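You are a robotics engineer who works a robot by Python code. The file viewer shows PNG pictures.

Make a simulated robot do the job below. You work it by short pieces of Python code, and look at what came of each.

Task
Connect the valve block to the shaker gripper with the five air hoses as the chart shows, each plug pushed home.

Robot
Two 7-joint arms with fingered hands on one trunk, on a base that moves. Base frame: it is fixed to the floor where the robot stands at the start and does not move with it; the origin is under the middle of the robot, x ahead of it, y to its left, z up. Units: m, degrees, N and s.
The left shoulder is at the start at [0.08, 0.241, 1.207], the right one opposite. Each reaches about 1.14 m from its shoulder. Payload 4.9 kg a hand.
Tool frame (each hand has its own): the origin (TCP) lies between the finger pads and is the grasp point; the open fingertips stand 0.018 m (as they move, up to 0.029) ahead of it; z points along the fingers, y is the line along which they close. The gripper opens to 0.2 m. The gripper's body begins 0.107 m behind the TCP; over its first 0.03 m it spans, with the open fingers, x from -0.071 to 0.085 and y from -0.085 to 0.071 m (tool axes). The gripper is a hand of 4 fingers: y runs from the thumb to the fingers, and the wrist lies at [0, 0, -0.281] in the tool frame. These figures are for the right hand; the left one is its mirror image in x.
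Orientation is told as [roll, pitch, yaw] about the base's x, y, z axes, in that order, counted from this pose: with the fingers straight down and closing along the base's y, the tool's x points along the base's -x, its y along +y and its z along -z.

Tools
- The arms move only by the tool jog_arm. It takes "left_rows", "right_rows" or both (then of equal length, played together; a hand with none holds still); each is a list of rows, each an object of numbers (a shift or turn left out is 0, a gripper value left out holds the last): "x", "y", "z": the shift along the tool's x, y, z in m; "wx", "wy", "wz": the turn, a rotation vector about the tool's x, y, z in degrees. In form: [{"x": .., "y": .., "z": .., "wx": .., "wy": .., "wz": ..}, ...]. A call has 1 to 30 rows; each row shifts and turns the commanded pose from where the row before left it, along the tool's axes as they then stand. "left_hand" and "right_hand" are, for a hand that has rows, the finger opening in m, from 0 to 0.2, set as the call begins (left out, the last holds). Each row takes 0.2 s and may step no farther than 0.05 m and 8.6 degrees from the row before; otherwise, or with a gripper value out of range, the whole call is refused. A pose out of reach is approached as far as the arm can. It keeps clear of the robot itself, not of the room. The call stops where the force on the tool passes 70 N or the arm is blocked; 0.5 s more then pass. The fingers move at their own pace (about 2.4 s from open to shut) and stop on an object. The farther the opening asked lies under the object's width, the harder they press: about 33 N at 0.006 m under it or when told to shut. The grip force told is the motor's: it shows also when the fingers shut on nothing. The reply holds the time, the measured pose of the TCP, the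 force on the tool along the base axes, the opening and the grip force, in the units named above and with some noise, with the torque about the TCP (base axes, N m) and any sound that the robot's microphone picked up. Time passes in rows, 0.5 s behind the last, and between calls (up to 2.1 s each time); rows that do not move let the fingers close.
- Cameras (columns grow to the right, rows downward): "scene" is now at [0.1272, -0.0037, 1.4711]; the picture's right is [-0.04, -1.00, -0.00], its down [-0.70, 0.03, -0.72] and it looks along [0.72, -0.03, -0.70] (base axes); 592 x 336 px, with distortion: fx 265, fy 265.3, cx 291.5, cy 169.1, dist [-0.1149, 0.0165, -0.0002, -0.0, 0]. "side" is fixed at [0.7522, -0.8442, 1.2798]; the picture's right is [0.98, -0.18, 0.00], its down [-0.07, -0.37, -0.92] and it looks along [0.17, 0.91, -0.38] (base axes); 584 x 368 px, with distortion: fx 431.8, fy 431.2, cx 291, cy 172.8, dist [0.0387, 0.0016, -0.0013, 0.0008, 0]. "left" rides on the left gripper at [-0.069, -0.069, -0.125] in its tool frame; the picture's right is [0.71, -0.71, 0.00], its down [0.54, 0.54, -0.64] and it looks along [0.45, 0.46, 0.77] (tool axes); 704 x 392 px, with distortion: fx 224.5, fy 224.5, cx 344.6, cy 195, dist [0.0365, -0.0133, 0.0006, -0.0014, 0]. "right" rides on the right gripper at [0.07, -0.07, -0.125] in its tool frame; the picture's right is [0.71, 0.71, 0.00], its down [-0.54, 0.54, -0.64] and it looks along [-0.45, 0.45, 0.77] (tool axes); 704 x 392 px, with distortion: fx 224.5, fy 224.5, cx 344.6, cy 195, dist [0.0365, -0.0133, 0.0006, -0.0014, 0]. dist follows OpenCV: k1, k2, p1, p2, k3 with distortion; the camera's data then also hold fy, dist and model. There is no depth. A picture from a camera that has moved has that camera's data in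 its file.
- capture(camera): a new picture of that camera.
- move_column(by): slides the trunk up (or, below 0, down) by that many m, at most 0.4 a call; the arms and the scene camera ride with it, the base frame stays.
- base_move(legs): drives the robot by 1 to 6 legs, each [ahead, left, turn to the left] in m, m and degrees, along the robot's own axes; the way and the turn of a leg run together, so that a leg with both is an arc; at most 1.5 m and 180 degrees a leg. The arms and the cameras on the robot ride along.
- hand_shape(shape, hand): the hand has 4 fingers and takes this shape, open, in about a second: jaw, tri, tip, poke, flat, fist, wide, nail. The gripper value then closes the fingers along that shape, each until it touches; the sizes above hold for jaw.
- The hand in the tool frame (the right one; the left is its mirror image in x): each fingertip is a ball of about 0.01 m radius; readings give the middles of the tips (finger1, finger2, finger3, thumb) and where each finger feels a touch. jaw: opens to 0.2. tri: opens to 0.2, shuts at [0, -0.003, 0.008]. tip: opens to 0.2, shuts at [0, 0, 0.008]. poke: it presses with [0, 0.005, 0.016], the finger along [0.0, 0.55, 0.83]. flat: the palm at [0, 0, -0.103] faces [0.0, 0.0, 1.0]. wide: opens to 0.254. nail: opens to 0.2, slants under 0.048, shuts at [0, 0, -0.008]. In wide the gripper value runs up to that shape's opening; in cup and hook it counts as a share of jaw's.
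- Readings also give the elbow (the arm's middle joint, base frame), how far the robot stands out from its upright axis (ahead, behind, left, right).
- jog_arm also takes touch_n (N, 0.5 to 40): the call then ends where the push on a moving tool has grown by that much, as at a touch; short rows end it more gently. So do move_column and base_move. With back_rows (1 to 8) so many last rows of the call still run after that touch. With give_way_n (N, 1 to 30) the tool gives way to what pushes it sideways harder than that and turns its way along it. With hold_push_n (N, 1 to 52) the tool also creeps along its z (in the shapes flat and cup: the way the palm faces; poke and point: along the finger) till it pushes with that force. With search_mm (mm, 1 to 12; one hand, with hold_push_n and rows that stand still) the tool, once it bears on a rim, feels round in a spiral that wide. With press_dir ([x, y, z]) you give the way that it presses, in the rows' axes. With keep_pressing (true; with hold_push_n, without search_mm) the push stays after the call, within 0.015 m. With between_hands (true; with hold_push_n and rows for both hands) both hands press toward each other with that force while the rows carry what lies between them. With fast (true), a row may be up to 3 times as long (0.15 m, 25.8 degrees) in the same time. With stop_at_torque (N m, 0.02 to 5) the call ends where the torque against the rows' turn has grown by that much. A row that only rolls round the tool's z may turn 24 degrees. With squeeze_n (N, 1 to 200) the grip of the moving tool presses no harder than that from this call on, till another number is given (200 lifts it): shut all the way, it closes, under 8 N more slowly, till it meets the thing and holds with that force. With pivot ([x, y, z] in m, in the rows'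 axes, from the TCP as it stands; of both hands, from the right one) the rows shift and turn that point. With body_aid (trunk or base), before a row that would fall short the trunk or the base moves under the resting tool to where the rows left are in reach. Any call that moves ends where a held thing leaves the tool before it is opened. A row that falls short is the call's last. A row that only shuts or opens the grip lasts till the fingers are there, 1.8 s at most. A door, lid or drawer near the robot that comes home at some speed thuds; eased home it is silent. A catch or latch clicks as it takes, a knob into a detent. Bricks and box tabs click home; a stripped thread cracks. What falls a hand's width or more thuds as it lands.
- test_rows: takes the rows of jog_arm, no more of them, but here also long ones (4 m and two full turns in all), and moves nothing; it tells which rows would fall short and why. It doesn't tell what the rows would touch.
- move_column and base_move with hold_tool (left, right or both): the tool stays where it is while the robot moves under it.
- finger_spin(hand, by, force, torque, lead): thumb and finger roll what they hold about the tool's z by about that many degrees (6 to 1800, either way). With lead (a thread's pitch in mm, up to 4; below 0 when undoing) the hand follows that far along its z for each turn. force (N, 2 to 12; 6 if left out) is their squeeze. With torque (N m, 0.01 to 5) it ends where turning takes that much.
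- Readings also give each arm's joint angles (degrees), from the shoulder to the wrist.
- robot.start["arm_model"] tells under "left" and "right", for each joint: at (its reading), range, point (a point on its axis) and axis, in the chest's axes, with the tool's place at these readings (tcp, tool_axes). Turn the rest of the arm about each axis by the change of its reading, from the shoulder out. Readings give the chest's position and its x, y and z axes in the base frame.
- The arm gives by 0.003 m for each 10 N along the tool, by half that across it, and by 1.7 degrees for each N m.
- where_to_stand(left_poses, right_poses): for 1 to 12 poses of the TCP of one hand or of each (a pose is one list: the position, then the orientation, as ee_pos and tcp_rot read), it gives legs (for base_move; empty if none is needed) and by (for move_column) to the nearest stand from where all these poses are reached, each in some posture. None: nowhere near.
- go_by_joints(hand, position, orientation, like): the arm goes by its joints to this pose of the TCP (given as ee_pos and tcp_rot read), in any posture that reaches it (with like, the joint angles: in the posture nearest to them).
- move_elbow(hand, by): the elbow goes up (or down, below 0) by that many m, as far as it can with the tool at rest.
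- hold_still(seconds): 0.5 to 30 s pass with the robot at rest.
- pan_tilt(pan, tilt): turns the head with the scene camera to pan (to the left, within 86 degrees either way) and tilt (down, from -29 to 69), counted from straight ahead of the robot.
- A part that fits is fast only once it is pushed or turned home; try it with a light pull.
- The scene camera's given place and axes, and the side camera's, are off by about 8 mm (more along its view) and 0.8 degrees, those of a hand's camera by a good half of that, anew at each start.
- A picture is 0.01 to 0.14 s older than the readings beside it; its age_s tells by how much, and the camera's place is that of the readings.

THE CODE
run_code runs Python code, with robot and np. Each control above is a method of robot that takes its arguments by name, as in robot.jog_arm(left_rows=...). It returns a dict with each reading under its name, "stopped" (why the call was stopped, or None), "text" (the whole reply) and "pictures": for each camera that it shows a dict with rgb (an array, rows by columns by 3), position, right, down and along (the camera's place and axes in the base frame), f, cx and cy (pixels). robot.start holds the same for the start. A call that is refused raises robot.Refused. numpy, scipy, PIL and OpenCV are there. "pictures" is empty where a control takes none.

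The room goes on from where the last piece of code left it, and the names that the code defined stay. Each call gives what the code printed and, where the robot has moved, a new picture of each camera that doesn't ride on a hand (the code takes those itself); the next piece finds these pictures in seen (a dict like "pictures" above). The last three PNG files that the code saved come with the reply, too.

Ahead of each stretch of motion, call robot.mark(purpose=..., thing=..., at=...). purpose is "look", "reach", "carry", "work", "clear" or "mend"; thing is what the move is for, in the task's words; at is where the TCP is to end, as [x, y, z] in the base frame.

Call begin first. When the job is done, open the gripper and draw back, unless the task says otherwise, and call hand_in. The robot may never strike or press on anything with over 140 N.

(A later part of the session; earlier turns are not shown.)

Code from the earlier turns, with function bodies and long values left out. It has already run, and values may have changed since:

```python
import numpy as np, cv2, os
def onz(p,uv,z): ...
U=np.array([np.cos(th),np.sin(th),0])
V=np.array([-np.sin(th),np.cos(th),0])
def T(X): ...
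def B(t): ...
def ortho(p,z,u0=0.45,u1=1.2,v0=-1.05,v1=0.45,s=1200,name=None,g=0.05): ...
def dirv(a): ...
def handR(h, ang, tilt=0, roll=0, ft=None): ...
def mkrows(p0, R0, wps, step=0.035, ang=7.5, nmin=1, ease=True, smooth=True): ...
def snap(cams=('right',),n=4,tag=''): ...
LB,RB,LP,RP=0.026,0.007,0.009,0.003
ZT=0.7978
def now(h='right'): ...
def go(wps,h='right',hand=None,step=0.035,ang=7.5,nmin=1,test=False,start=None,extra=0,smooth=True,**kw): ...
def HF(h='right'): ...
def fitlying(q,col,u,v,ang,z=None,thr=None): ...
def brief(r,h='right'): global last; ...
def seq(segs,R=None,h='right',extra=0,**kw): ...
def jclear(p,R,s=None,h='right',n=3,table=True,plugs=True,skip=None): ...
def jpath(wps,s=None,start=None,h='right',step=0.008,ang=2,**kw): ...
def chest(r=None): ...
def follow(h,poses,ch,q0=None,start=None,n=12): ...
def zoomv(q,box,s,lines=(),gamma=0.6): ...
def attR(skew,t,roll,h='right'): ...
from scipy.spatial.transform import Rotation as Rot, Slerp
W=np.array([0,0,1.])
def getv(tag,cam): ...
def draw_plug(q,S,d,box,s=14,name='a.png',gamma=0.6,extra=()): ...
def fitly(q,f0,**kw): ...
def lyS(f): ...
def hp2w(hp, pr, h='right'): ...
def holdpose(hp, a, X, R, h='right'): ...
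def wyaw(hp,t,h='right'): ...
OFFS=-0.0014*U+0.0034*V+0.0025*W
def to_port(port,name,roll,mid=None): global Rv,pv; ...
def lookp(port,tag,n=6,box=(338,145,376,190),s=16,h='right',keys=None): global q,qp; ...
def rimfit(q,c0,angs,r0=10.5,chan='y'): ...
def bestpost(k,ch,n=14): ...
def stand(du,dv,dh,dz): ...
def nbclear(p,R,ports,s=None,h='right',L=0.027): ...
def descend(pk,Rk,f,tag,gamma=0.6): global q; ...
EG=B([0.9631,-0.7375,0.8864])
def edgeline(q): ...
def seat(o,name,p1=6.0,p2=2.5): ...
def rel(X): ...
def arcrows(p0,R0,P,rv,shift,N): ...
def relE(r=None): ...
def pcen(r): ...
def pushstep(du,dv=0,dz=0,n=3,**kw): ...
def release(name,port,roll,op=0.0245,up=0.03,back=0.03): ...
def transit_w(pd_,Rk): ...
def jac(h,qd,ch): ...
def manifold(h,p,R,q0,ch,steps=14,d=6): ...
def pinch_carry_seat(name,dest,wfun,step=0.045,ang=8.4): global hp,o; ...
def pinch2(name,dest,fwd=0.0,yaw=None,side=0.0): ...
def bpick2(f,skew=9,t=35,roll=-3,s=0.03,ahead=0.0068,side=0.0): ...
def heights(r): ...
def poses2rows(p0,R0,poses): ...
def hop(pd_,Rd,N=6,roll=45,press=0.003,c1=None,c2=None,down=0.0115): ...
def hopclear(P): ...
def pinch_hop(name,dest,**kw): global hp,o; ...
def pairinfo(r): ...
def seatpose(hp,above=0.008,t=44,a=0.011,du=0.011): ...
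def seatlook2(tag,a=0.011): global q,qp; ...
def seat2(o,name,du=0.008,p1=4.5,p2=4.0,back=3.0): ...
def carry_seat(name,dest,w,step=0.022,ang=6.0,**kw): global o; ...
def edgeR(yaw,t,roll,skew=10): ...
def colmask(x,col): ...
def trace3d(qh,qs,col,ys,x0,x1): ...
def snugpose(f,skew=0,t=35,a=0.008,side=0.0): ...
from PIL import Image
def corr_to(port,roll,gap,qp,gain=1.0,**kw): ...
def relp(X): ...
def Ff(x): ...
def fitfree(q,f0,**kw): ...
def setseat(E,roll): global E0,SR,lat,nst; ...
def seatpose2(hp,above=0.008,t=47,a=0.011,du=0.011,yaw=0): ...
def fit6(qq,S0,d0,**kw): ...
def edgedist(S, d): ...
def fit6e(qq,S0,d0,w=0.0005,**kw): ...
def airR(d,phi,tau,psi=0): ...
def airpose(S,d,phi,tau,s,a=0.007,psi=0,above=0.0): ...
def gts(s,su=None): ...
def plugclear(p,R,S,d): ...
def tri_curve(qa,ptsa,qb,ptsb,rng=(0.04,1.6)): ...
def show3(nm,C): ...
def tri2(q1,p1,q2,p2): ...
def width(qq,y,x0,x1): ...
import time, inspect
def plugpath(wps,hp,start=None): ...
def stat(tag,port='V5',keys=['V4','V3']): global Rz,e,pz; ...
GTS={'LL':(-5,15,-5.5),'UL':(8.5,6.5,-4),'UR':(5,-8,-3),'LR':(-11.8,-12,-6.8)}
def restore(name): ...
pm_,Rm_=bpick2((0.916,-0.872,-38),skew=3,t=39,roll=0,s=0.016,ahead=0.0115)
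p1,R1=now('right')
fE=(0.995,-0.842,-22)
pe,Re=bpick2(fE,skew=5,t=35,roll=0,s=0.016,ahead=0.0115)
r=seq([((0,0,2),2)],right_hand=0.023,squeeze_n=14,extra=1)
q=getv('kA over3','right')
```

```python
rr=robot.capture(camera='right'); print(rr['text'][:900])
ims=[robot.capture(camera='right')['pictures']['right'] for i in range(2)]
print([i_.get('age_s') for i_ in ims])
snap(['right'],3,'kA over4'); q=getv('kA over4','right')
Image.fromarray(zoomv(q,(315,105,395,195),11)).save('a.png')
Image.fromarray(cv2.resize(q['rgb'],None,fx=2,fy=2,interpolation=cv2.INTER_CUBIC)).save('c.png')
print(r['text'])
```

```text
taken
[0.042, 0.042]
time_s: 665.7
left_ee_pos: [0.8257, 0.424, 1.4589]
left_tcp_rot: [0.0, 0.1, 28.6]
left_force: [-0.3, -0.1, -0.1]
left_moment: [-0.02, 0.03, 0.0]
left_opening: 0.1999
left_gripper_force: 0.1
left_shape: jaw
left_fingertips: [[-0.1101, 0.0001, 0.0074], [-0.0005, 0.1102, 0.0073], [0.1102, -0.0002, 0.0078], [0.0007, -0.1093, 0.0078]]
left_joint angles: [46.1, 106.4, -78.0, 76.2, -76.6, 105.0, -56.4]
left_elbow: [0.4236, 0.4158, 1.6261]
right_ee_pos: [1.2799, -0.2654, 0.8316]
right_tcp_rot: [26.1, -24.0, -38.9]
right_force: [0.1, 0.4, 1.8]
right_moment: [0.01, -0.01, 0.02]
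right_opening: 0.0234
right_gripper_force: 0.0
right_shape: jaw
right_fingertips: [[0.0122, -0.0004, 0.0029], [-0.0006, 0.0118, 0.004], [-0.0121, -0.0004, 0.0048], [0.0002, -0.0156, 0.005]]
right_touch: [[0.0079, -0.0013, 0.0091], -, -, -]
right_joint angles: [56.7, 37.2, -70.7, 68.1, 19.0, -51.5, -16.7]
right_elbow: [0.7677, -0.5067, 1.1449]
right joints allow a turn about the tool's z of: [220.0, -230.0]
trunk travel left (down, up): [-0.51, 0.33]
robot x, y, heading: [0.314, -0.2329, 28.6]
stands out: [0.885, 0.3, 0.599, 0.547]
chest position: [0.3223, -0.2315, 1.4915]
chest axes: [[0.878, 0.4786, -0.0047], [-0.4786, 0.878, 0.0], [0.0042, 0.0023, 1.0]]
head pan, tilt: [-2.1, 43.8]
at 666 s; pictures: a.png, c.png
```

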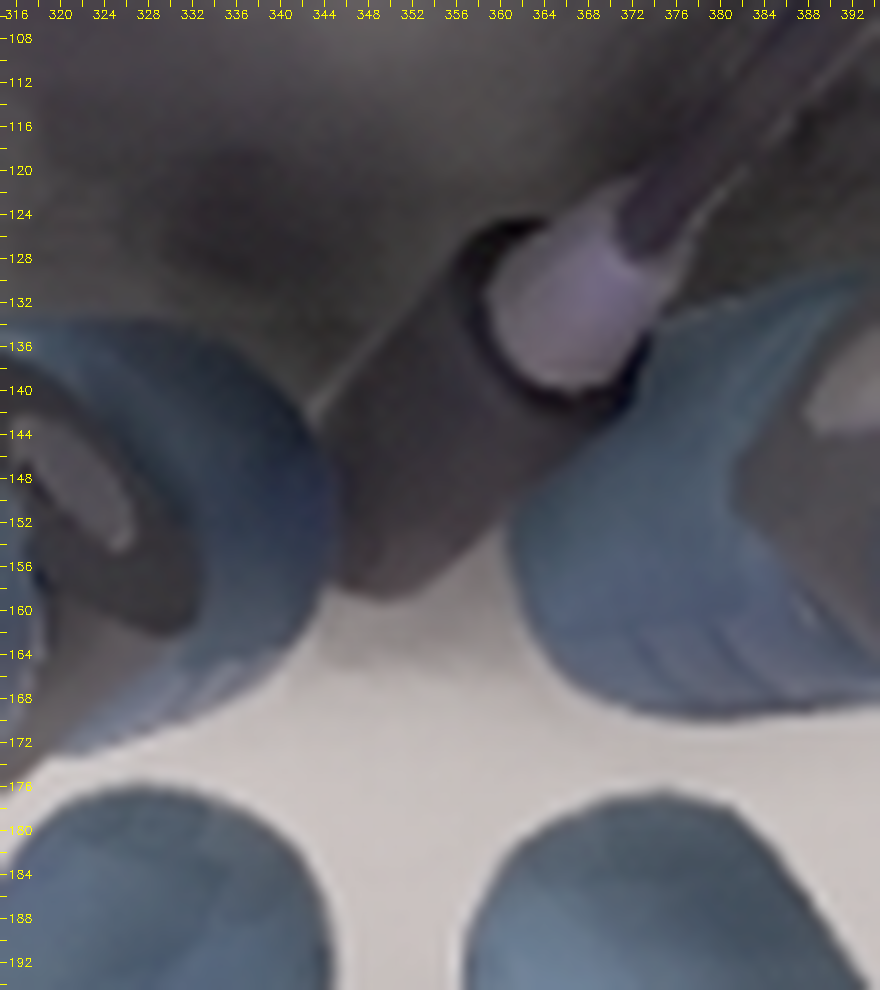

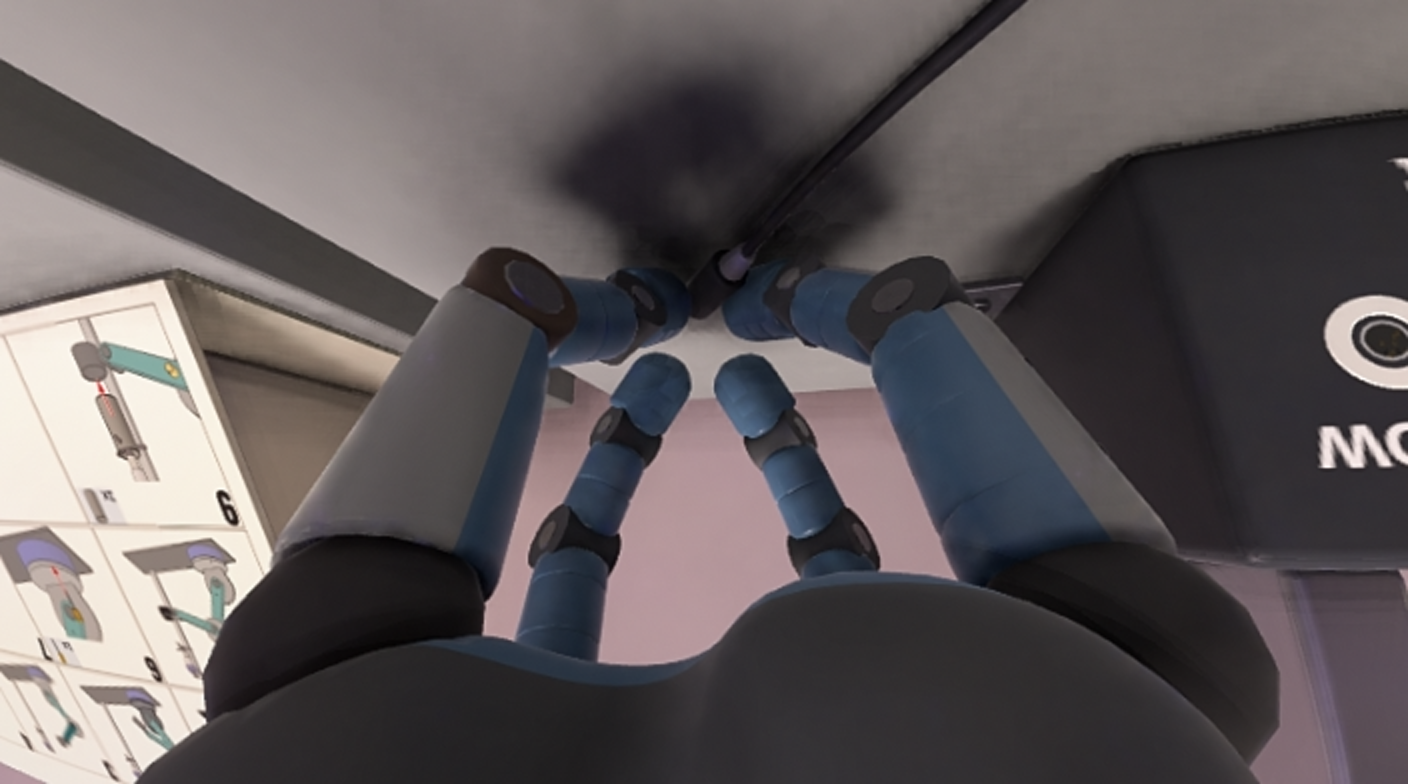

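```python
kwk=dict(rear=[(356.3,131),(357.8,126.3),(361.5,124.2),(358,137.5),(362,141.3),(367,142.3),(372,140.3)],sides=[(353,131.5),(348,137.3),(344.5,141.5),(360,152.5),(356,156)],front=[(345.5,157.7),(349,159.2),(353,158.3)],tailroot=[(358.6,132),(360.5,137.5),(366,140),(371,138)],tailend=(374.5,125))
f1=fitly(q,(0.992,-0.838,-42),**kwk); f2=fitfree(q,f1,**kwk)
draw_plug(q,*lyS(f1),(335,112,385,168),s=12)
p1,R1=now('right'); GT=gts(14.7)
for sk in (0,6,12):
    pk2,Rk2=snugpose(f1,skew=sk,t=35,a=0.0102); print(sk,np.round(T(pk2-p1)*1000,1),jclear(pk2,Rk2,None,n=4))
```

```text
fit [  0.9879  -0.8377 -40.2238] res [-0.46 -0.52 -0.67 -0.42 -0.46 -0.56 -0.38 -0.27 -0.24 -0.4  -1.17 -1.21  0.24  0.43 -0.09  0.37  0.75 -0.08 -0.29 -0.32 -0.35]
[ 0.9878 -0.8378] yaw -40.5 pitch 0.5 [-0.48 -0.54 -0.68 -0.44 -0.5  -0.57 -0.41 -0.26 -0.19 -0.34 -1.12 -1.19 -0.01  0.21 -0.21  0.36  0.79 -0.03 -0.27 -0.27 -0.48]
0 [-6.1  2.9 -5.6] [(-0.2, 'table', 'LL2'), (5.7, 'base', 'palm'), (34.6, 'jawR', 'palm'), (53.1, 'padR', 'palm')]
6 [-5.6  3.5 -5.6] [(-0.2, 'table', 'LL2'), (12.8, 'base', 'palm'), (41.3, 'jawR', 'palm'), (60.4, 'padR', 'palm')]
12 [-5.2  4.2 -5.6] [(-0.2, 'table', 'LL2'), (18.1, 'base', 'palm'), (47.0, 'jawR', 'palm'), (66.7, 'padR', 'palm')]
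at 666 s; pictures: a.png
```

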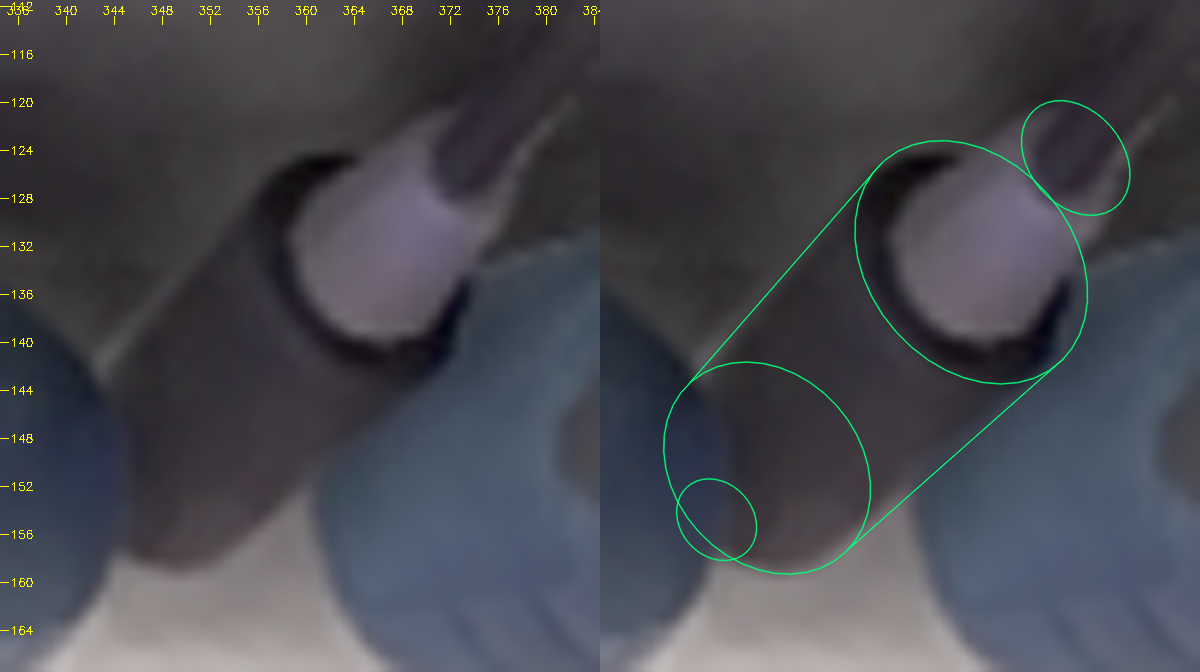

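```python
pk2,Rk2=snugpose(f1,skew=4,t=35,a=0.0102)
r=go([(pk2+0.0065*W,Rk2)],step=0.005,ang=5,touch_n=4); pairinfo(r)
snap(['right'],4,'kA over5'); q=getv('kA over5','right')
draw_plug(q,*lyS(f1),(330,112,380,172),s=12)
p1,R1=now('right'); print(np.round(T(pk2-p1)*1000,1))
```

```text
t 667.6 stop None | T [ 0.9925 -0.8396  0.8305] rpy [26.4, -23.7, -58.7] F [-0.1 -0.5 -0.4] M [ 0.    0.01 -0.02] open 0.0225 grip 0.1 q [49.6, 34.7, -64.5, 67.9, 4.1, -61.1, 7.2] elb [ 0.45 -0.78  1.13] {"right joints allow a turn about the tool's z of": [190.0, -240.0]}
 settled [ 0.9914 -0.8408  0.8322] err [-0.5 -0.4  0.3] [ 0.18 -0.02 -0.25]
[[-14.8, 14.6, -8.4], [14.6, 15.4, -7.7], [15.2, -15.3, -8.8], [-15.8, -15.5, -8.7]] [] pair 30.1
[ 0.5  0.4 -6.8]
at 668 s; pictures: scene, side, a.png
```

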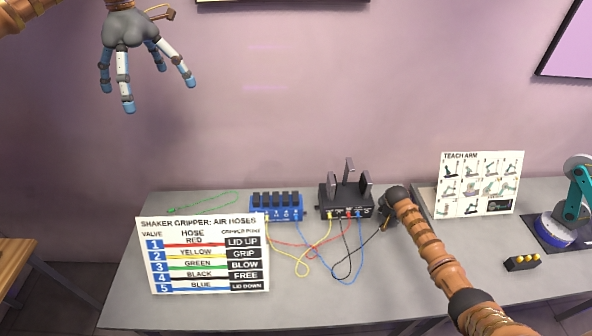

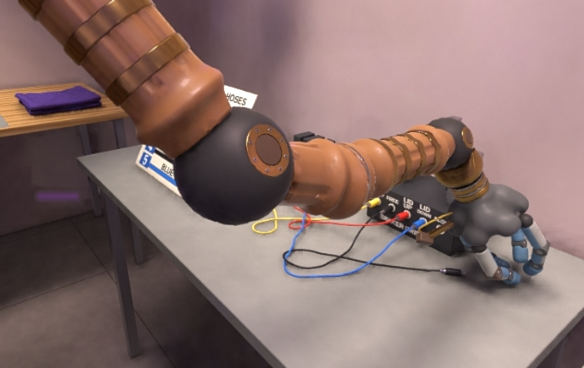

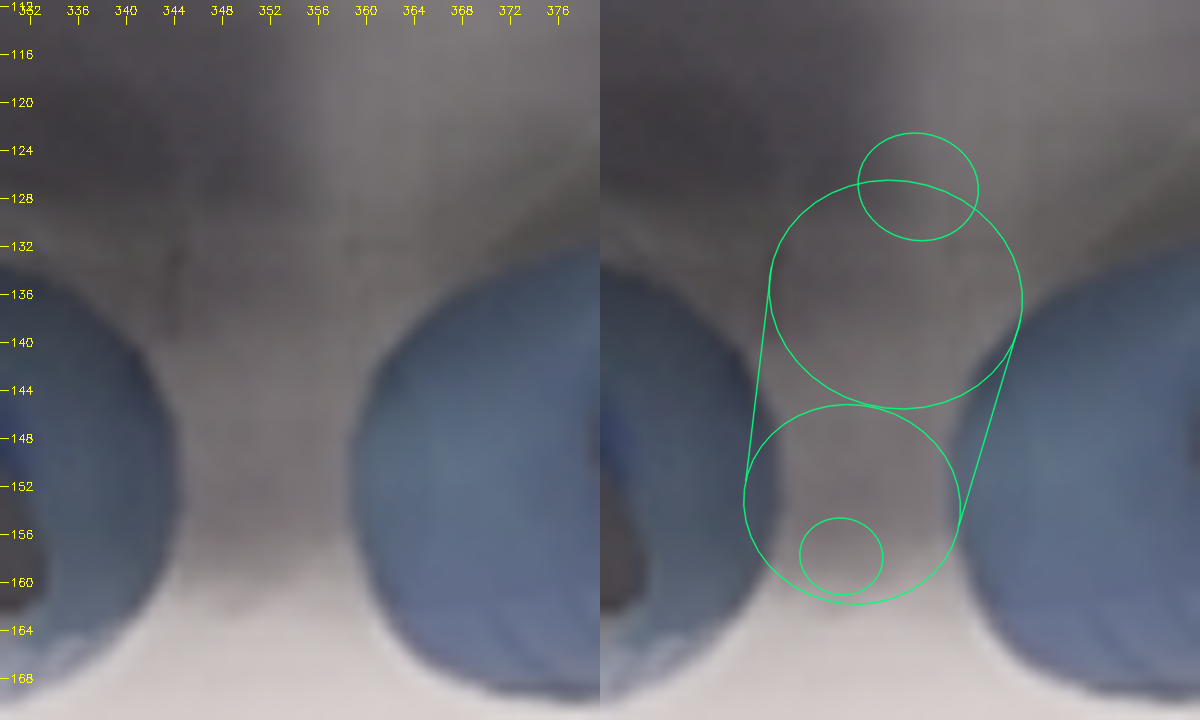

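```python
print(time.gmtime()[3:5])
snap(['right','side','scene'],4,'kA back'); qd=getv('kA back','side'); q=getv('kA back','right')
fA=fitlying(qd,'k',*T(onz(qd,(452,272),ZT+RB))[:2],-50); print(fA)
Image.fromarray(cv2.resize(q['rgb'],None,fx=2,fy=2,interpolation=cv2.INTER_CUBIC)).save('c.png')
ortho(qd,ZT+0.004,0.60,1.06,-0.90,-0.40,2000,'b.png',g=0.04)
Q90=Rot.from_rotvec(W*np.radians(-90)).as_matrix()
def frontseat(hp,v,roll,t=47,above=0.008,a=0.011,yaw=0,latoff=0.0):
    a_=np.radians(roll); n_=-U*np.sin(a_)+W*np.cos(a_); l_=U*np.cos(a_)+W*np.sin(a_)
    R=Q90@attR(yaw-wyaw(hp,t)[0],t,roll)
    return holdpose(hp,a,B([0.9631,v,0.8864])+OFFS+(RB+above)*n_+latoff*l_,R)
hpk=np.array([-0.0241,0.0037,-0.0076,-10,-34.4]); hps=np.array([-0.0165,0.0035,-0.002,-5,-47])
for v in (-0.735,-0.725,-0.71,-0.69,-0.67,-0.65):
    for roll in (32,40):
        GT=dict(LL=(-8.3,15.6,-8),UL=(7.6,8.2,-4.9),UR=(8.2,-8.9,-4.6),LR=(-11.9,-11.7,-6.5))
        p_,R_=frontseat(hpk,v,roll); c=jclear(p_,R_,None,n=3)
        GT=dict(GTS); p2_,R2_=frontseat(hps,v,roll,above=0); c2=jclear(p2_,R2_,None,n=4)
        print(v,roll,c,'|',c2)
```

```text
(12, 46)
(np.float64(0.9143543146319781), np.float64(-0.7934197171738492), np.float64(-39.3154158487545))
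-0.735 32 [(17.6, 'base', 'LR2'), (19.4, 'jawR', 'LL1'), (21.4, 'padR', 'LL1')] | [(7.7, 'base', 'LL2'), (10.3, 'jawR', 'LL1'), (11.5, 'padR', 'LL1'), (19.8, 'plugG4', 'LR1')]
-0.735 40 [(17.6, 'base', 'LR2'), (25.0, 'jawR', 'LL1'), (27.4, 'padR', 'LL1')] | [(7.3, 'base', 'LR2'), (13.1, 'plugG4', 'LR1'), (14.8, 'jawR', 'LL1'), (16.3, 'padR', 'LL1')]
-0.725 32 [(17.6, 'base', 'LR2'), (20.6, 'jawR', 'LL1'), (22.6, 'padR', 'LL1')] | [(7.7, 'base', 'LL2'), (12.5, 'jawR', 'LL1'), (13.6, 'padR', 'LL1'), (17.9, 'plugG4', 'LR1')]
-0.725 40 [(17.6, 'base', 'LR2'), (25.7, 'jawR', 'LL1'), (26.5, 'plugG4', 'LR1')] | [(7.3, 'base', 'LR2'), (11.4, 'plugG4', 'LR1'), (16.5, 'jawR', 'LL1'), (18.0, 'padR', 'LL1')]
-0.71 32 [(17.6, 'base', 'LR2'), (22.4, 'jawR', 'LL1'), (24.4, 'padR', 'LL1')] | [(7.7, 'base', 'LL2'), (15.7, 'jawR', 'LL1'), (16.8, 'plugG4', 'LR1'), (17.0, 'padR', 'LL1')]
-0.71 40 [(17.6, 'base', 'LR2'), (24.4, 'plugG4', 'LR1'), (26.9, 'jawR', 'LL1')] | [(7.3, 'base', 'LR2'), (11.2, 'plugG4', 'LR1'), (18.9, 'plugG3', 'LR0'), (19.0, 'jawR', 'LL1')]
-0.69 32 [(17.6, 'base', 'LR2'), (28.4, 'jawR', 'LL2'), (28.8, 'padR', 'LL2')] | [(7.7, 'base', 'LL2'), (15.4, 'plugG4', 'LR1'), (18.8, 'plugG3', 'LR1'), (22.7, 'padR', 'LL2')]
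-0.69 40 [(17.6, 'base', 'LR2'), (24.7, 'plugG4', 'LR1'), (27.7, 'plugG3', 'LR1')] | [(7.3, 'base', 'LR2'), (11.4, 'plugG4', 'LR1'), (12.1, 'plugG3', 'LR1'), (25.7, 'jawR', 'LL2')]
-0.67 32 [(17.6, 'base', 'LR2'), (30.8, 'plugG3', 'LR1'), (31.4, 'padL', 'LL0')] | [(7.7, 'base', 'LL2'), (16.8, 'plugG3', 'LR1'), (20.4, 'plugG4', 'LR2'), (23.1, 'padL', 'LL0')]
-0.67 40 [(17.6, 'base', 'LR2'), (24.4, 'plugG3', 'LR1'), (28.3, 'plugG4', 'LR2')] | [(7.3, 'base', 'LR2'), (11.2, 'plugG3', 'LR1'), (17.7, 'plugG4', 'LR2'), (19.0, 'plugG2', 'LR0')]
-0.65 32 [(17.6, 'base', 'LR2'), (21.1, 'padL', 'LL0'), (22.1, 'jawL', 'LL0')] | [(7.7, 'base', 'LL2'), (11.9, 'padL', 'LL0'), (14.1, 'jawL', 'LL0'), (15.4, 'plugG3', 'LR1')]
-0.65 40 [(17.6, 'base', 'LR2'), (24.7, 'plugG3', 'LR1'), (27.5, 'padL', 'LL0')] | [(7.3, 'base', 'LR2'), (11.4, 'plugG3', 'LR1'), (12.2, 'plugG2', 'LR1'), (16.7, 'padL', 'LL0')]
at 668 s; pictures: c.png, b.png
```

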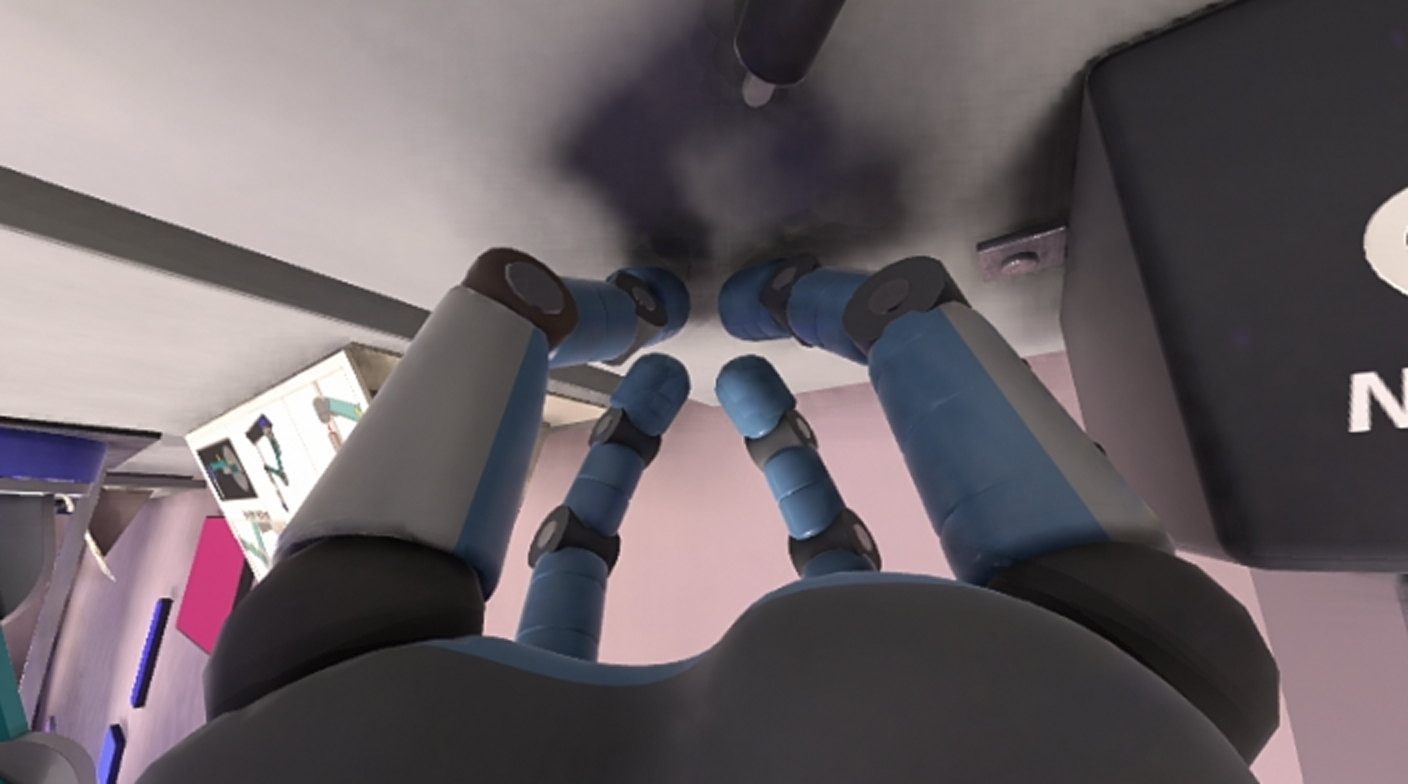

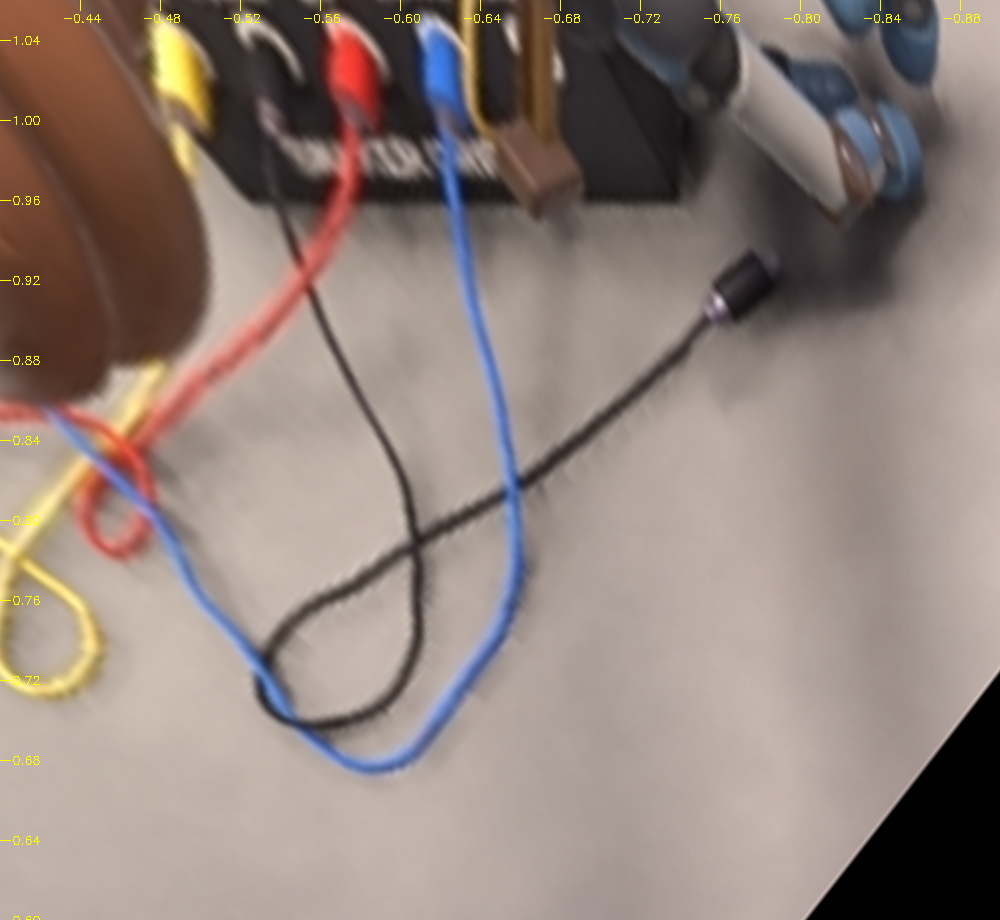

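```python
fA=(0.9195,-0.7690,-48)
GT=gts(14.7); pk,Rk=snugpose(fA,skew=3,t=35,a=0.0102); print(T(pk),jclear(pk,Rk,None,n=4))
def pullfac(hp,p,R,A,sag=0.15):
    S,d=hp2w(hp,(p,R)); root=S-0.0105*d; c=B(A)-root; L=np.linalg.norm(c); c=c/L-sag*W; c/=np.linalg.norm(c)
    l=(R@HF('right'))[:,1]; n=np.cross(d,l); n/=np.linalg.norm(n)
    return round(float(c@n),2),round(float(c@l),2),round(float(L),3)
A=[0.795,-0.612,0.80]
GT=dict(LL=(-8.3,15.6,-8),UL=(7.6,8.2,-4.9),UR=(8.2,-8.9,-4.6),LR=(-11.9,-11.7,-6.5))
ps,Rs_=frontseat(hpk,-0.722,35,t=47); print(T(ps))
w=[(B([0.918,-0.768,0.858]),handR('right',-50,50,3)),(B([0.922,-0.757,0.893]),handR('right',-60,56,16)),(B([0.932,-0.742,0.920]),handR('right',-72,54,28)),(ps,Rs_)]
st=(pk+0.009*W,Rk)
print(pullfac(hpk,*st,A))
for p_,R_ in w: print(pullfac(hpk,p_,R_,A),jclear(p_,R_,None,n=3))
print(jpath(w,None,start=st),plugpath(w,hpk,start=st))
setseat(EG,32); print('EG',pullfac(hpk,*seatpose2(hpk,yaw=-2),A),'slip',pullfac(hpk,B([0.945,-0.777,0.925]),attR(-15,46,15),A))
p1,R1=now('right'); allw=[(p1+0.03*W-0.03*U,R1),(pk+0.02*W,Rk)]+w
print(robot.test_rows(right_rows=mkrows(p1,R1,allw,0.05,8,ease=False))['text'])
for o_ in follow('right',allw,chest(last)): print(o_)
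```

```text
[ 0.923  -0.7723  0.8253] [(-0.2, 'table', 'LL2'), (-0.0, 'base', 'UL0'), (19.7, 'plugG4', 'LL0'), (41.9, 'jawR', 'UL0')]
[ 0.9396 -0.7191  0.9168]
(-0.22, 0.1, 0.179)
(-0.06, -0.02, 0.182) [(15.1, 'plugG4', 'LL0'), (17.1, 'base', 'UL1'), (33.2, 'table', 'LR1')]
(-0.05, -0.37, 0.192) [(13.7, 'base', 'LL1'), (31.5, 'plugG4', 'LL0'), (51.3, 'jawR', 'LL1')]
(-0.05, -0.69, 0.208) [(21.1, 'base', 'LL2'), (33.6, 'jawR', 'LL1'), (36.6, 'padR', 'LL1')]
(0.05, -0.86, 0.207) [(17.6, 'base', 'LR2'), (22.8, 'jawR', 'LL1'), (24.9, 'padR', 'LL1')]
[(3.9, 'base', 'UL1', 0.03), (13.9, 'table', 'LR2', 0.03), (15.0, 'plugG4', 'LL0', 0.29), (22.8, 'jawR', 'LL1', 1.0), (24.9, 'padR', 'LL1', 1.0)] [(0.006030950408044559, 'base', 1.0), (0.0078758617979004, 'base', 0.97)]
EG (-0.59, 0.23, 0.224) slip (-0.57, 0.29, 0.223)
every row is in reach
right fingertips at the last pose, as now bent (base frame): [[1.183, -0.168, 0.91], [1.185, -0.19, 0.93], [1.166, -0.205, 0.913], [1.165, -0.183, 0.892]]
(np.float64(0.0), 48, [56, 31, -66, 78, 3, -67, 4], [(153, 'jawR', 'fore'), (163, 'padR', 'fore')], array([ 0.42, -0.78,  1.12]))
(np.float64(0.1), 40, [53, 25, -67, 83, -7, -75, 17], [(164, 'jawR', 'fore'), (169, 'lid', 'fore')], array([ 0.4 , -0.74,  1.09]))
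(np.float64(0.2), 41, [55, 19, -71, 84, -29, -70, 30], [(189, 'jawL', 'fore'), (192, 'padL', 'fore')], array([ 0.37, -0.7 ,  1.07]))
(np.float64(0.1), 44, [52, 17, -69, 86, -39, -71, 49], [(190, 'jawL', 'fore'), (195, 'padL', 'fore')], array([ 0.37, -0.69,  1.07]))
(np.float64(0.0), 37, [43, 20, -64, 85, -39, -78, 66], [(177, 'jawL', 'fore'), (183, 'padL', 'fore')], array([ 0.4 , -0.68,  1.08]))
(np.float64(0.0), 32, [35, 22, -61, 80, -40, -83, 80], [(160, 'jawL', 'fore'), (168, 'padL', 'fore')], array([ 0.42, -0.68,  1.09]))
at 668 s; pictures: scene, side
```

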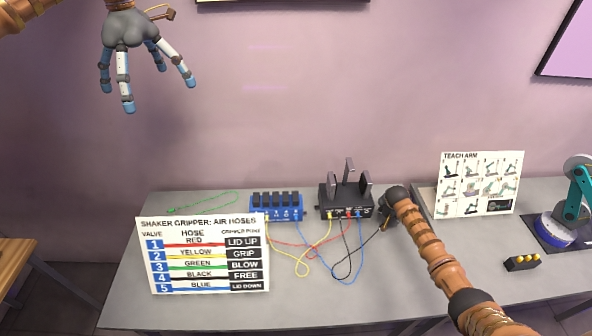

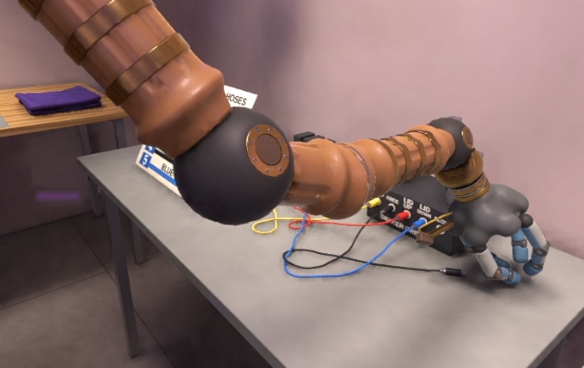

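```python
GT=gts(15.2)
for sk,t in ((3,35),(5,39),(8,40),(3,41)):
    pk,Rk=snugpose(fA,skew=sk,t=t,a=0.0102); print(sk,t,jclear(pk,Rk,None,n=3))
pk,Rk=snugpose(fA,skew=5,t=40,a=0.0102)
w=[(B([0.970,-0.835,0.850]),handR('right',-33,38)),(B([0.925,-0.800,0.856]),handR('right',-38,41)),(pk+0.020*W-0.003*V-0.002*U,Rk),(pk+0.013*W,Rk)]
c=jpath(w,None); print(c)
if c[0][0]>2:
    robot.mark(purpose='reach',thing='second black hose plug',at=pk.tolist())
    r=go(w,step=0.02,ang=6); pairinfo(r)
    snap(['right'],4,'kA over6'); q=getv('kA over6','right')
    draw_plug(q,*lyS(fA),(325,100,385,170),s=11)
```

```text
3 35 [(-0.4, 'table', 'LL2'), (-0.1, 'base', 'UL0'), (19.6, 'plugG4', 'LL0')]
5 39 [(-2.1, 'base', 'UL0'), (-0.5, 'table', 'LL2'), (22.4, 'plugG4', 'LL0')]
8 40 [(-2.2, 'base', 'UL0'), (-0.5, 'table', 'LL2'), (26.1, 'plugG4', 'LL0')]
3 41 [(-1.7, 'base', 'UL0'), (-0.5, 'table', 'LL2'), (20.5, 'plugG4', 'LL0')]
[(2.2, 'base', 'UL1', 1.0), (12.4, 'table', 'LR2', 0.06), (20.8, 'plugG4', 'LL0', 1.0), (41.9, 'jawR', 'UL0', 1.0), (55.1, 'plugG3', 'LL0', 1.0)]
t 669.7 stop None | T [ 0.9226 -0.7695  0.8385] rpy [31.0, -27.3, -67.1] F [-0.3 -0.4  0.4] M [ 0.04 -0.02  0.02] open 0.0225 grip 0.0 q [55.9, 21.5, -69.1, 83.9, -14.7, -69.7, 16.4] elb [ 0.38 -0.72  1.08] {"right joints allow a turn about the tool's z of": [170.0, -260.0]}
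 settled [ 0.9216 -0.77    0.8392] err [-0.6  1.1  0.3] [-0.25 -0.21  0.1 ]
[[-14.8, 14.6, -8.4], [14.6, 15.4, -7.7], [15.2, -15.3, -8.8], [-15.8, -15.5, -8.7]] [] pair 30.1
at 670 s; pictures: scene, side, a.png
```

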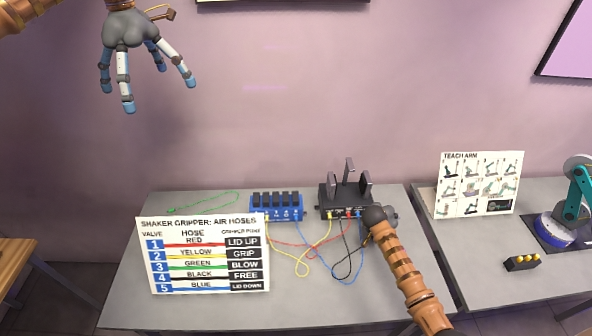

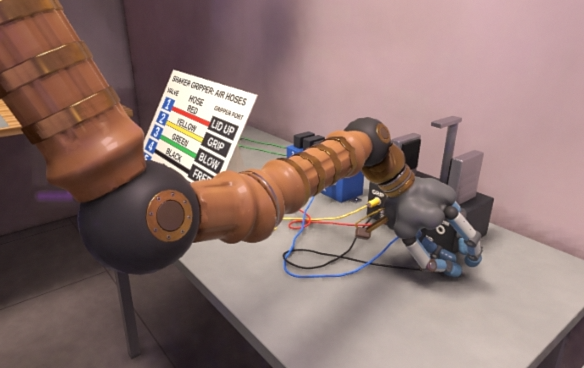

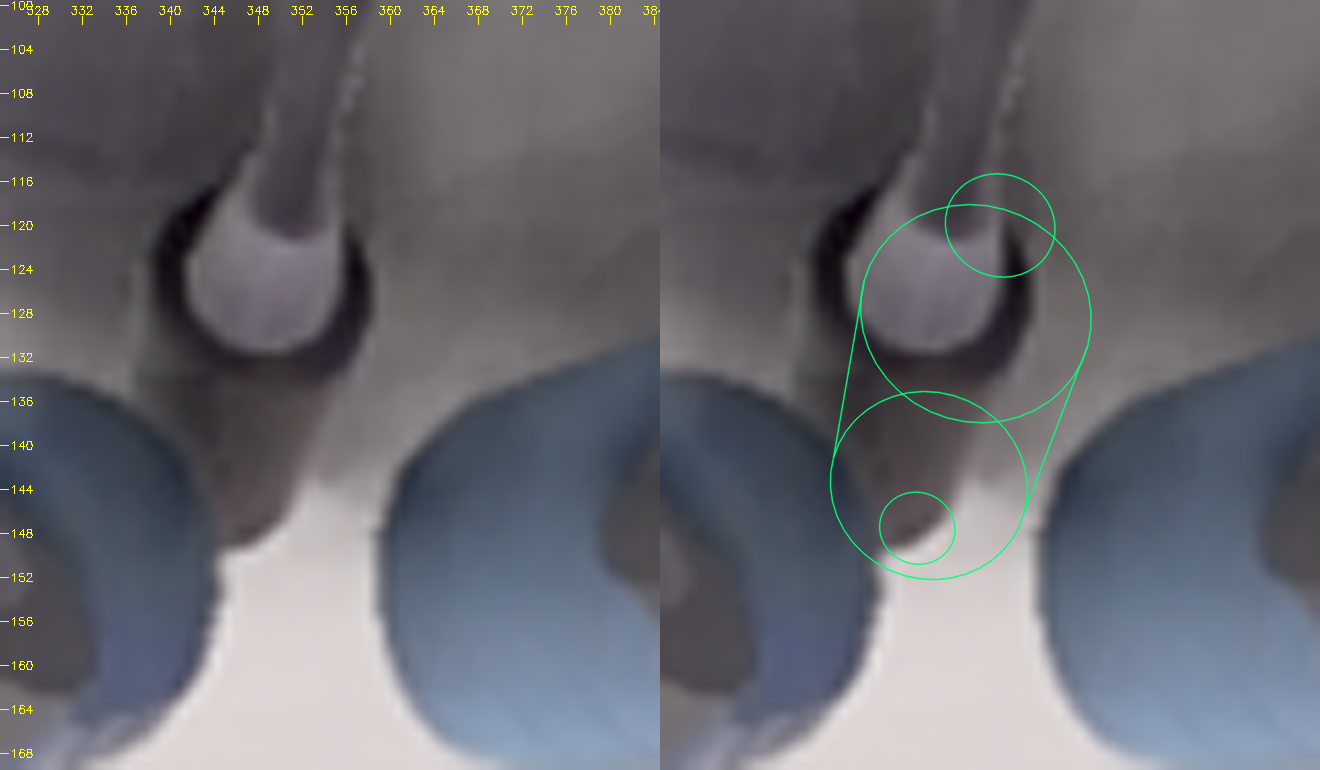

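```python
kwk=dict(rear=[(338,124),(340,119),(343.5,116.3),(357,120.5),(358.3,126),(347.5,134.3),(341,131.3),(355,132)],sides=[(337.5,132),(355,136),(353,141)],front=[(345,149.5),(348.5,148.3),(351,145.8)],tailroot=[(341.3,124.5),(343.3,129.5),(348.3,131.6),(353,130),(355.5,125)],tailend=(351.2,117.3))
f1=fitly(q,fA,**kwk); f2=fitfree(q,f1,**kwk)
p1,R1=now('right')
for sk,t in ((5,40),(3,37),(2,35),(0,35)):
    pk2,Rk2=snugpose(f1,skew=sk,t=t,a=0.0100); print(sk,t,np.round(T(pk2-p1)*1000,1),jclear(pk2,Rk2,None,n=3))
```

```text
fit [  0.9137  -0.7688 -50.2606] res [-1.58 -0.53 -0.5  -0.14 -0.26 -0.22 -0.1  -0.41 -0.63 -0.3  -0.9  -0.04 -0.05 -0.12 -0.2   0.06 -0.12 -0.4  -0.2  -0.2  -0.93]
[ 0.9137 -0.7688] yaw -50.2 pitch 0.0 [-1.56 -0.54 -0.53 -0.15 -0.27 -0.24 -0.12 -0.41 -0.61 -0.29 -0.88 -0.03 -0.07 -0.15 -0.2   0.07 -0.1  -0.38 -0.2  -0.23 -0.96]
5 40 [ -5.3  -0.9 -13.3] [(-0.5, 'table', 'LL2'), (2.5, 'base', 'UL0'), (24.3, 'plugG4', 'LL0')]
3 37 [ -5.   -1.6 -13.6] [(-0.5, 'table', 'LL2'), (3.1, 'base', 'UL0'), (21.3, 'plugG4', 'LL0')]
2 35 [ -4.7  -2.1 -13.9] [(-0.4, 'table', 'LL2'), (3.9, 'base', 'UL0'), (20.0, 'plugG4', 'LL0')]
0 35 [ -4.9  -2.3 -13.9] [(-0.4, 'table', 'LL2'), (4.8, 'base', 'UL0'), (18.0, 'plugG4', 'LL0')]
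at 670 s; pictures: none, as the robot has not moved
```

```python
pk2,Rk2=snugpose(f1,skew=2,t=36,a=0.0100)
r=go([(pk2+0.0105*W,Rk2)],step=0.004,ang=3,extra=1); pairinfo(r)
snap(['right'],4,'kA over7'); q=getv('kA over7','right')
draw_plug(q,*lyS(f1),(330,110,380,165),s=13)
p1,R1=now('right'); print(np.round(T(pk2-p1)*1000,1))
```

```text
t 670.7 stop None | T [ 0.9189 -0.7713  0.8347] rpy [27.2, -24.5, -70.8] F [-0.   0.1  0.5] M [0.   0.01 0.  ] open 0.0225 grip 0.2 q [51.6, 23.7, -65.6, 81.8, -10.7, -75.0, 20.1] elb [ 0.4  -0.72  1.09] {"right joints allow a turn about the tool's z of": [160.0, -260.0]}
 settled [ 0.9179 -0.7709  0.8351] err [ 1.2  1.1 -0.8] [ 0.04  0.03 -0.02]
[[-14.8, 14.6, -8.4], [14.6, 15.4, -7.7], [15.2, -15.3, -8.8], [-15.8, -15.5, -8.7]] [] pair 30.1
[-1.2 -1.1 -9.7]
at 671 s; pictures: scene, side, a.png
```

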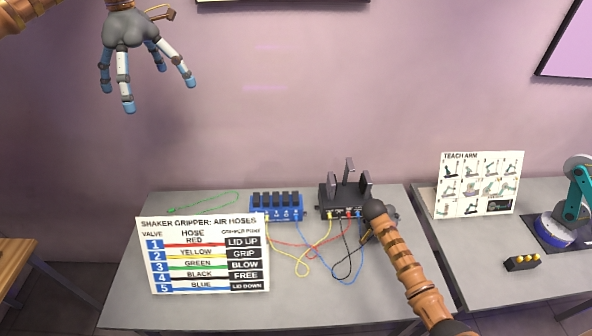

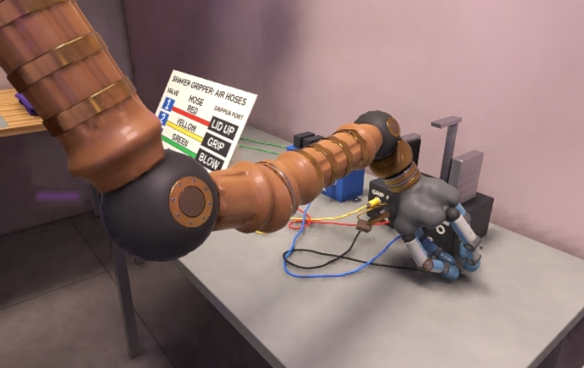

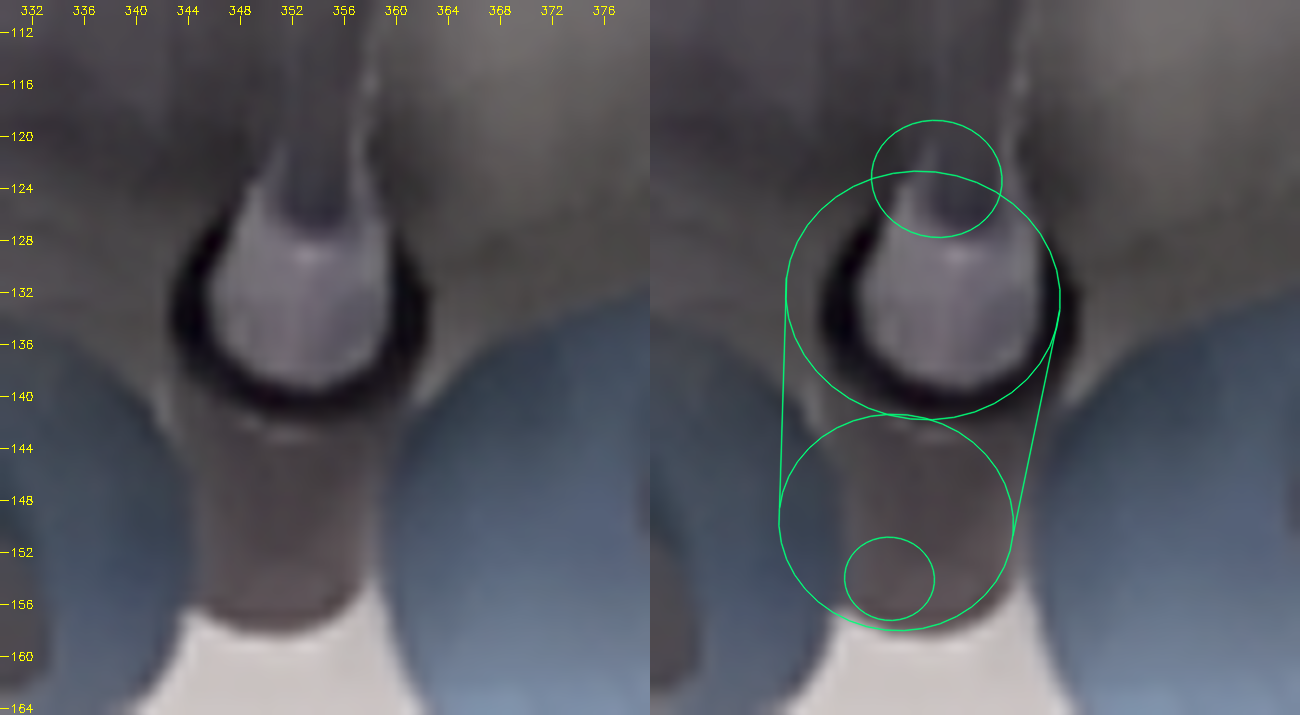

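```python
r=seq([((-0.2,-0.2,-14),4)],extra=0); pairinfo(r)
snap(['right'],1,'kA s2')
r=seq([((0,0,0),2),((0,0,2.5),3)],right_hand=0.0122,squeeze_n=11); pairinfo(r)
snap(['right'],1,'kA p2')
robot.mark(purpose='carry',thing='second black hose plug to valve 4',at=(now('right')[0]+0.011*W).tolist())
lft=T(dirv(-48+90))
r=seq([((0,0,4),3),((-1,0,7),2,tuple(-4*lft))]); pairinfo(r)
snap(['right'],2,'kA l2'); q=getv('kA l2','right')
Image.fromarray(np.hstack([zoomv(getv(t_,'right'),(332,125,380,184),11) for t_ in ('kA s2','kA p2','kA l2')])).save('a.png')
print(np.degrees(Rot.from_matrix(now('right')[1]@handR('right',-48,40).T).magnitude()))
```

```text
t 672.0 T [ 0.9179 -0.7718  0.8256] [27.0, -24.7, -70.8] F [-2.5 -1.   9.1] M [-0.02  0.08  0.01] open 0.0237 grip 0.1 stop None heard None
   touch [[16.2, -5.1, 12.8], None, None, [6.1, -17.6, 15.1]] tips [[21.0, 2.8, 7.2], [0.6, 21.2, 7.7], [-21.6, -0.1, 8.8], [0.3, -18.8, 7.3]]
[[-12.9, 16.8, -7.2], [14.6, 15.4, -7.7], [15.2, -15.3, -8.8], [-13.5, -13.1, -7.3]] [[-15.1, 7.8, -12.8], None, None, [-16.8, -8.1, -15.1]] pair 29.9
t 673.5 T [ 0.9184 -0.7704  0.8242] [27.0, -24.5, -70.8] F [0.9 0.3 2. ] M [0.02 0.01 0.01] open 0.0199 grip 6.6 stop None heard None
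   touch [[15.6, -3.5, 9.2], None, None, [5.4, -13.3, 10.8]] tips [[17.3, 4.1, 7.6], [0.9, 13.3, 4.2], [-10.5, -0.3, 3.8], [0.1, -17.0, 7.8]]
[[-9.3, 15.1, -7.6], [8.8, 10.0, -4.2], [7.2, -7.6, -3.8], [-12.1, -12.0, -7.8]] [[-13.5, 8.6, -9.2], None, None, [-13.2, -5.6, -10.8]] pair 27.2
t 675.0 T [ 0.9181 -0.7697  0.8345] [30.7, -27.2, -72.3] F [ 0.2  0.4 -0.8] M [-0.02 -0.01 -0.04] open 0.0211 grip 5.0 stop None heard None
   touch [[14.1, -3.2, 9.6], None, None, [5.7, -12.5, 8.4]] tips [[18.2, 3.4, 5.7], [0.7, 14.6, 5.5], [-10.5, -0.3, 3.8], [0.5, -17.5, 7.4]]
[[-10.5, 15.3, -5.7], [9.8, 10.8, -5.5], [7.2, -7.6, -3.8], [-12.7, -12.0, -7.4]] [[-12.2, 7.7, -9.6], None, None, [-12.9, -4.8, -8.4]] pair 27.4
0.15351229566966743
at 675 s; pictures: scene, side, a.png
```

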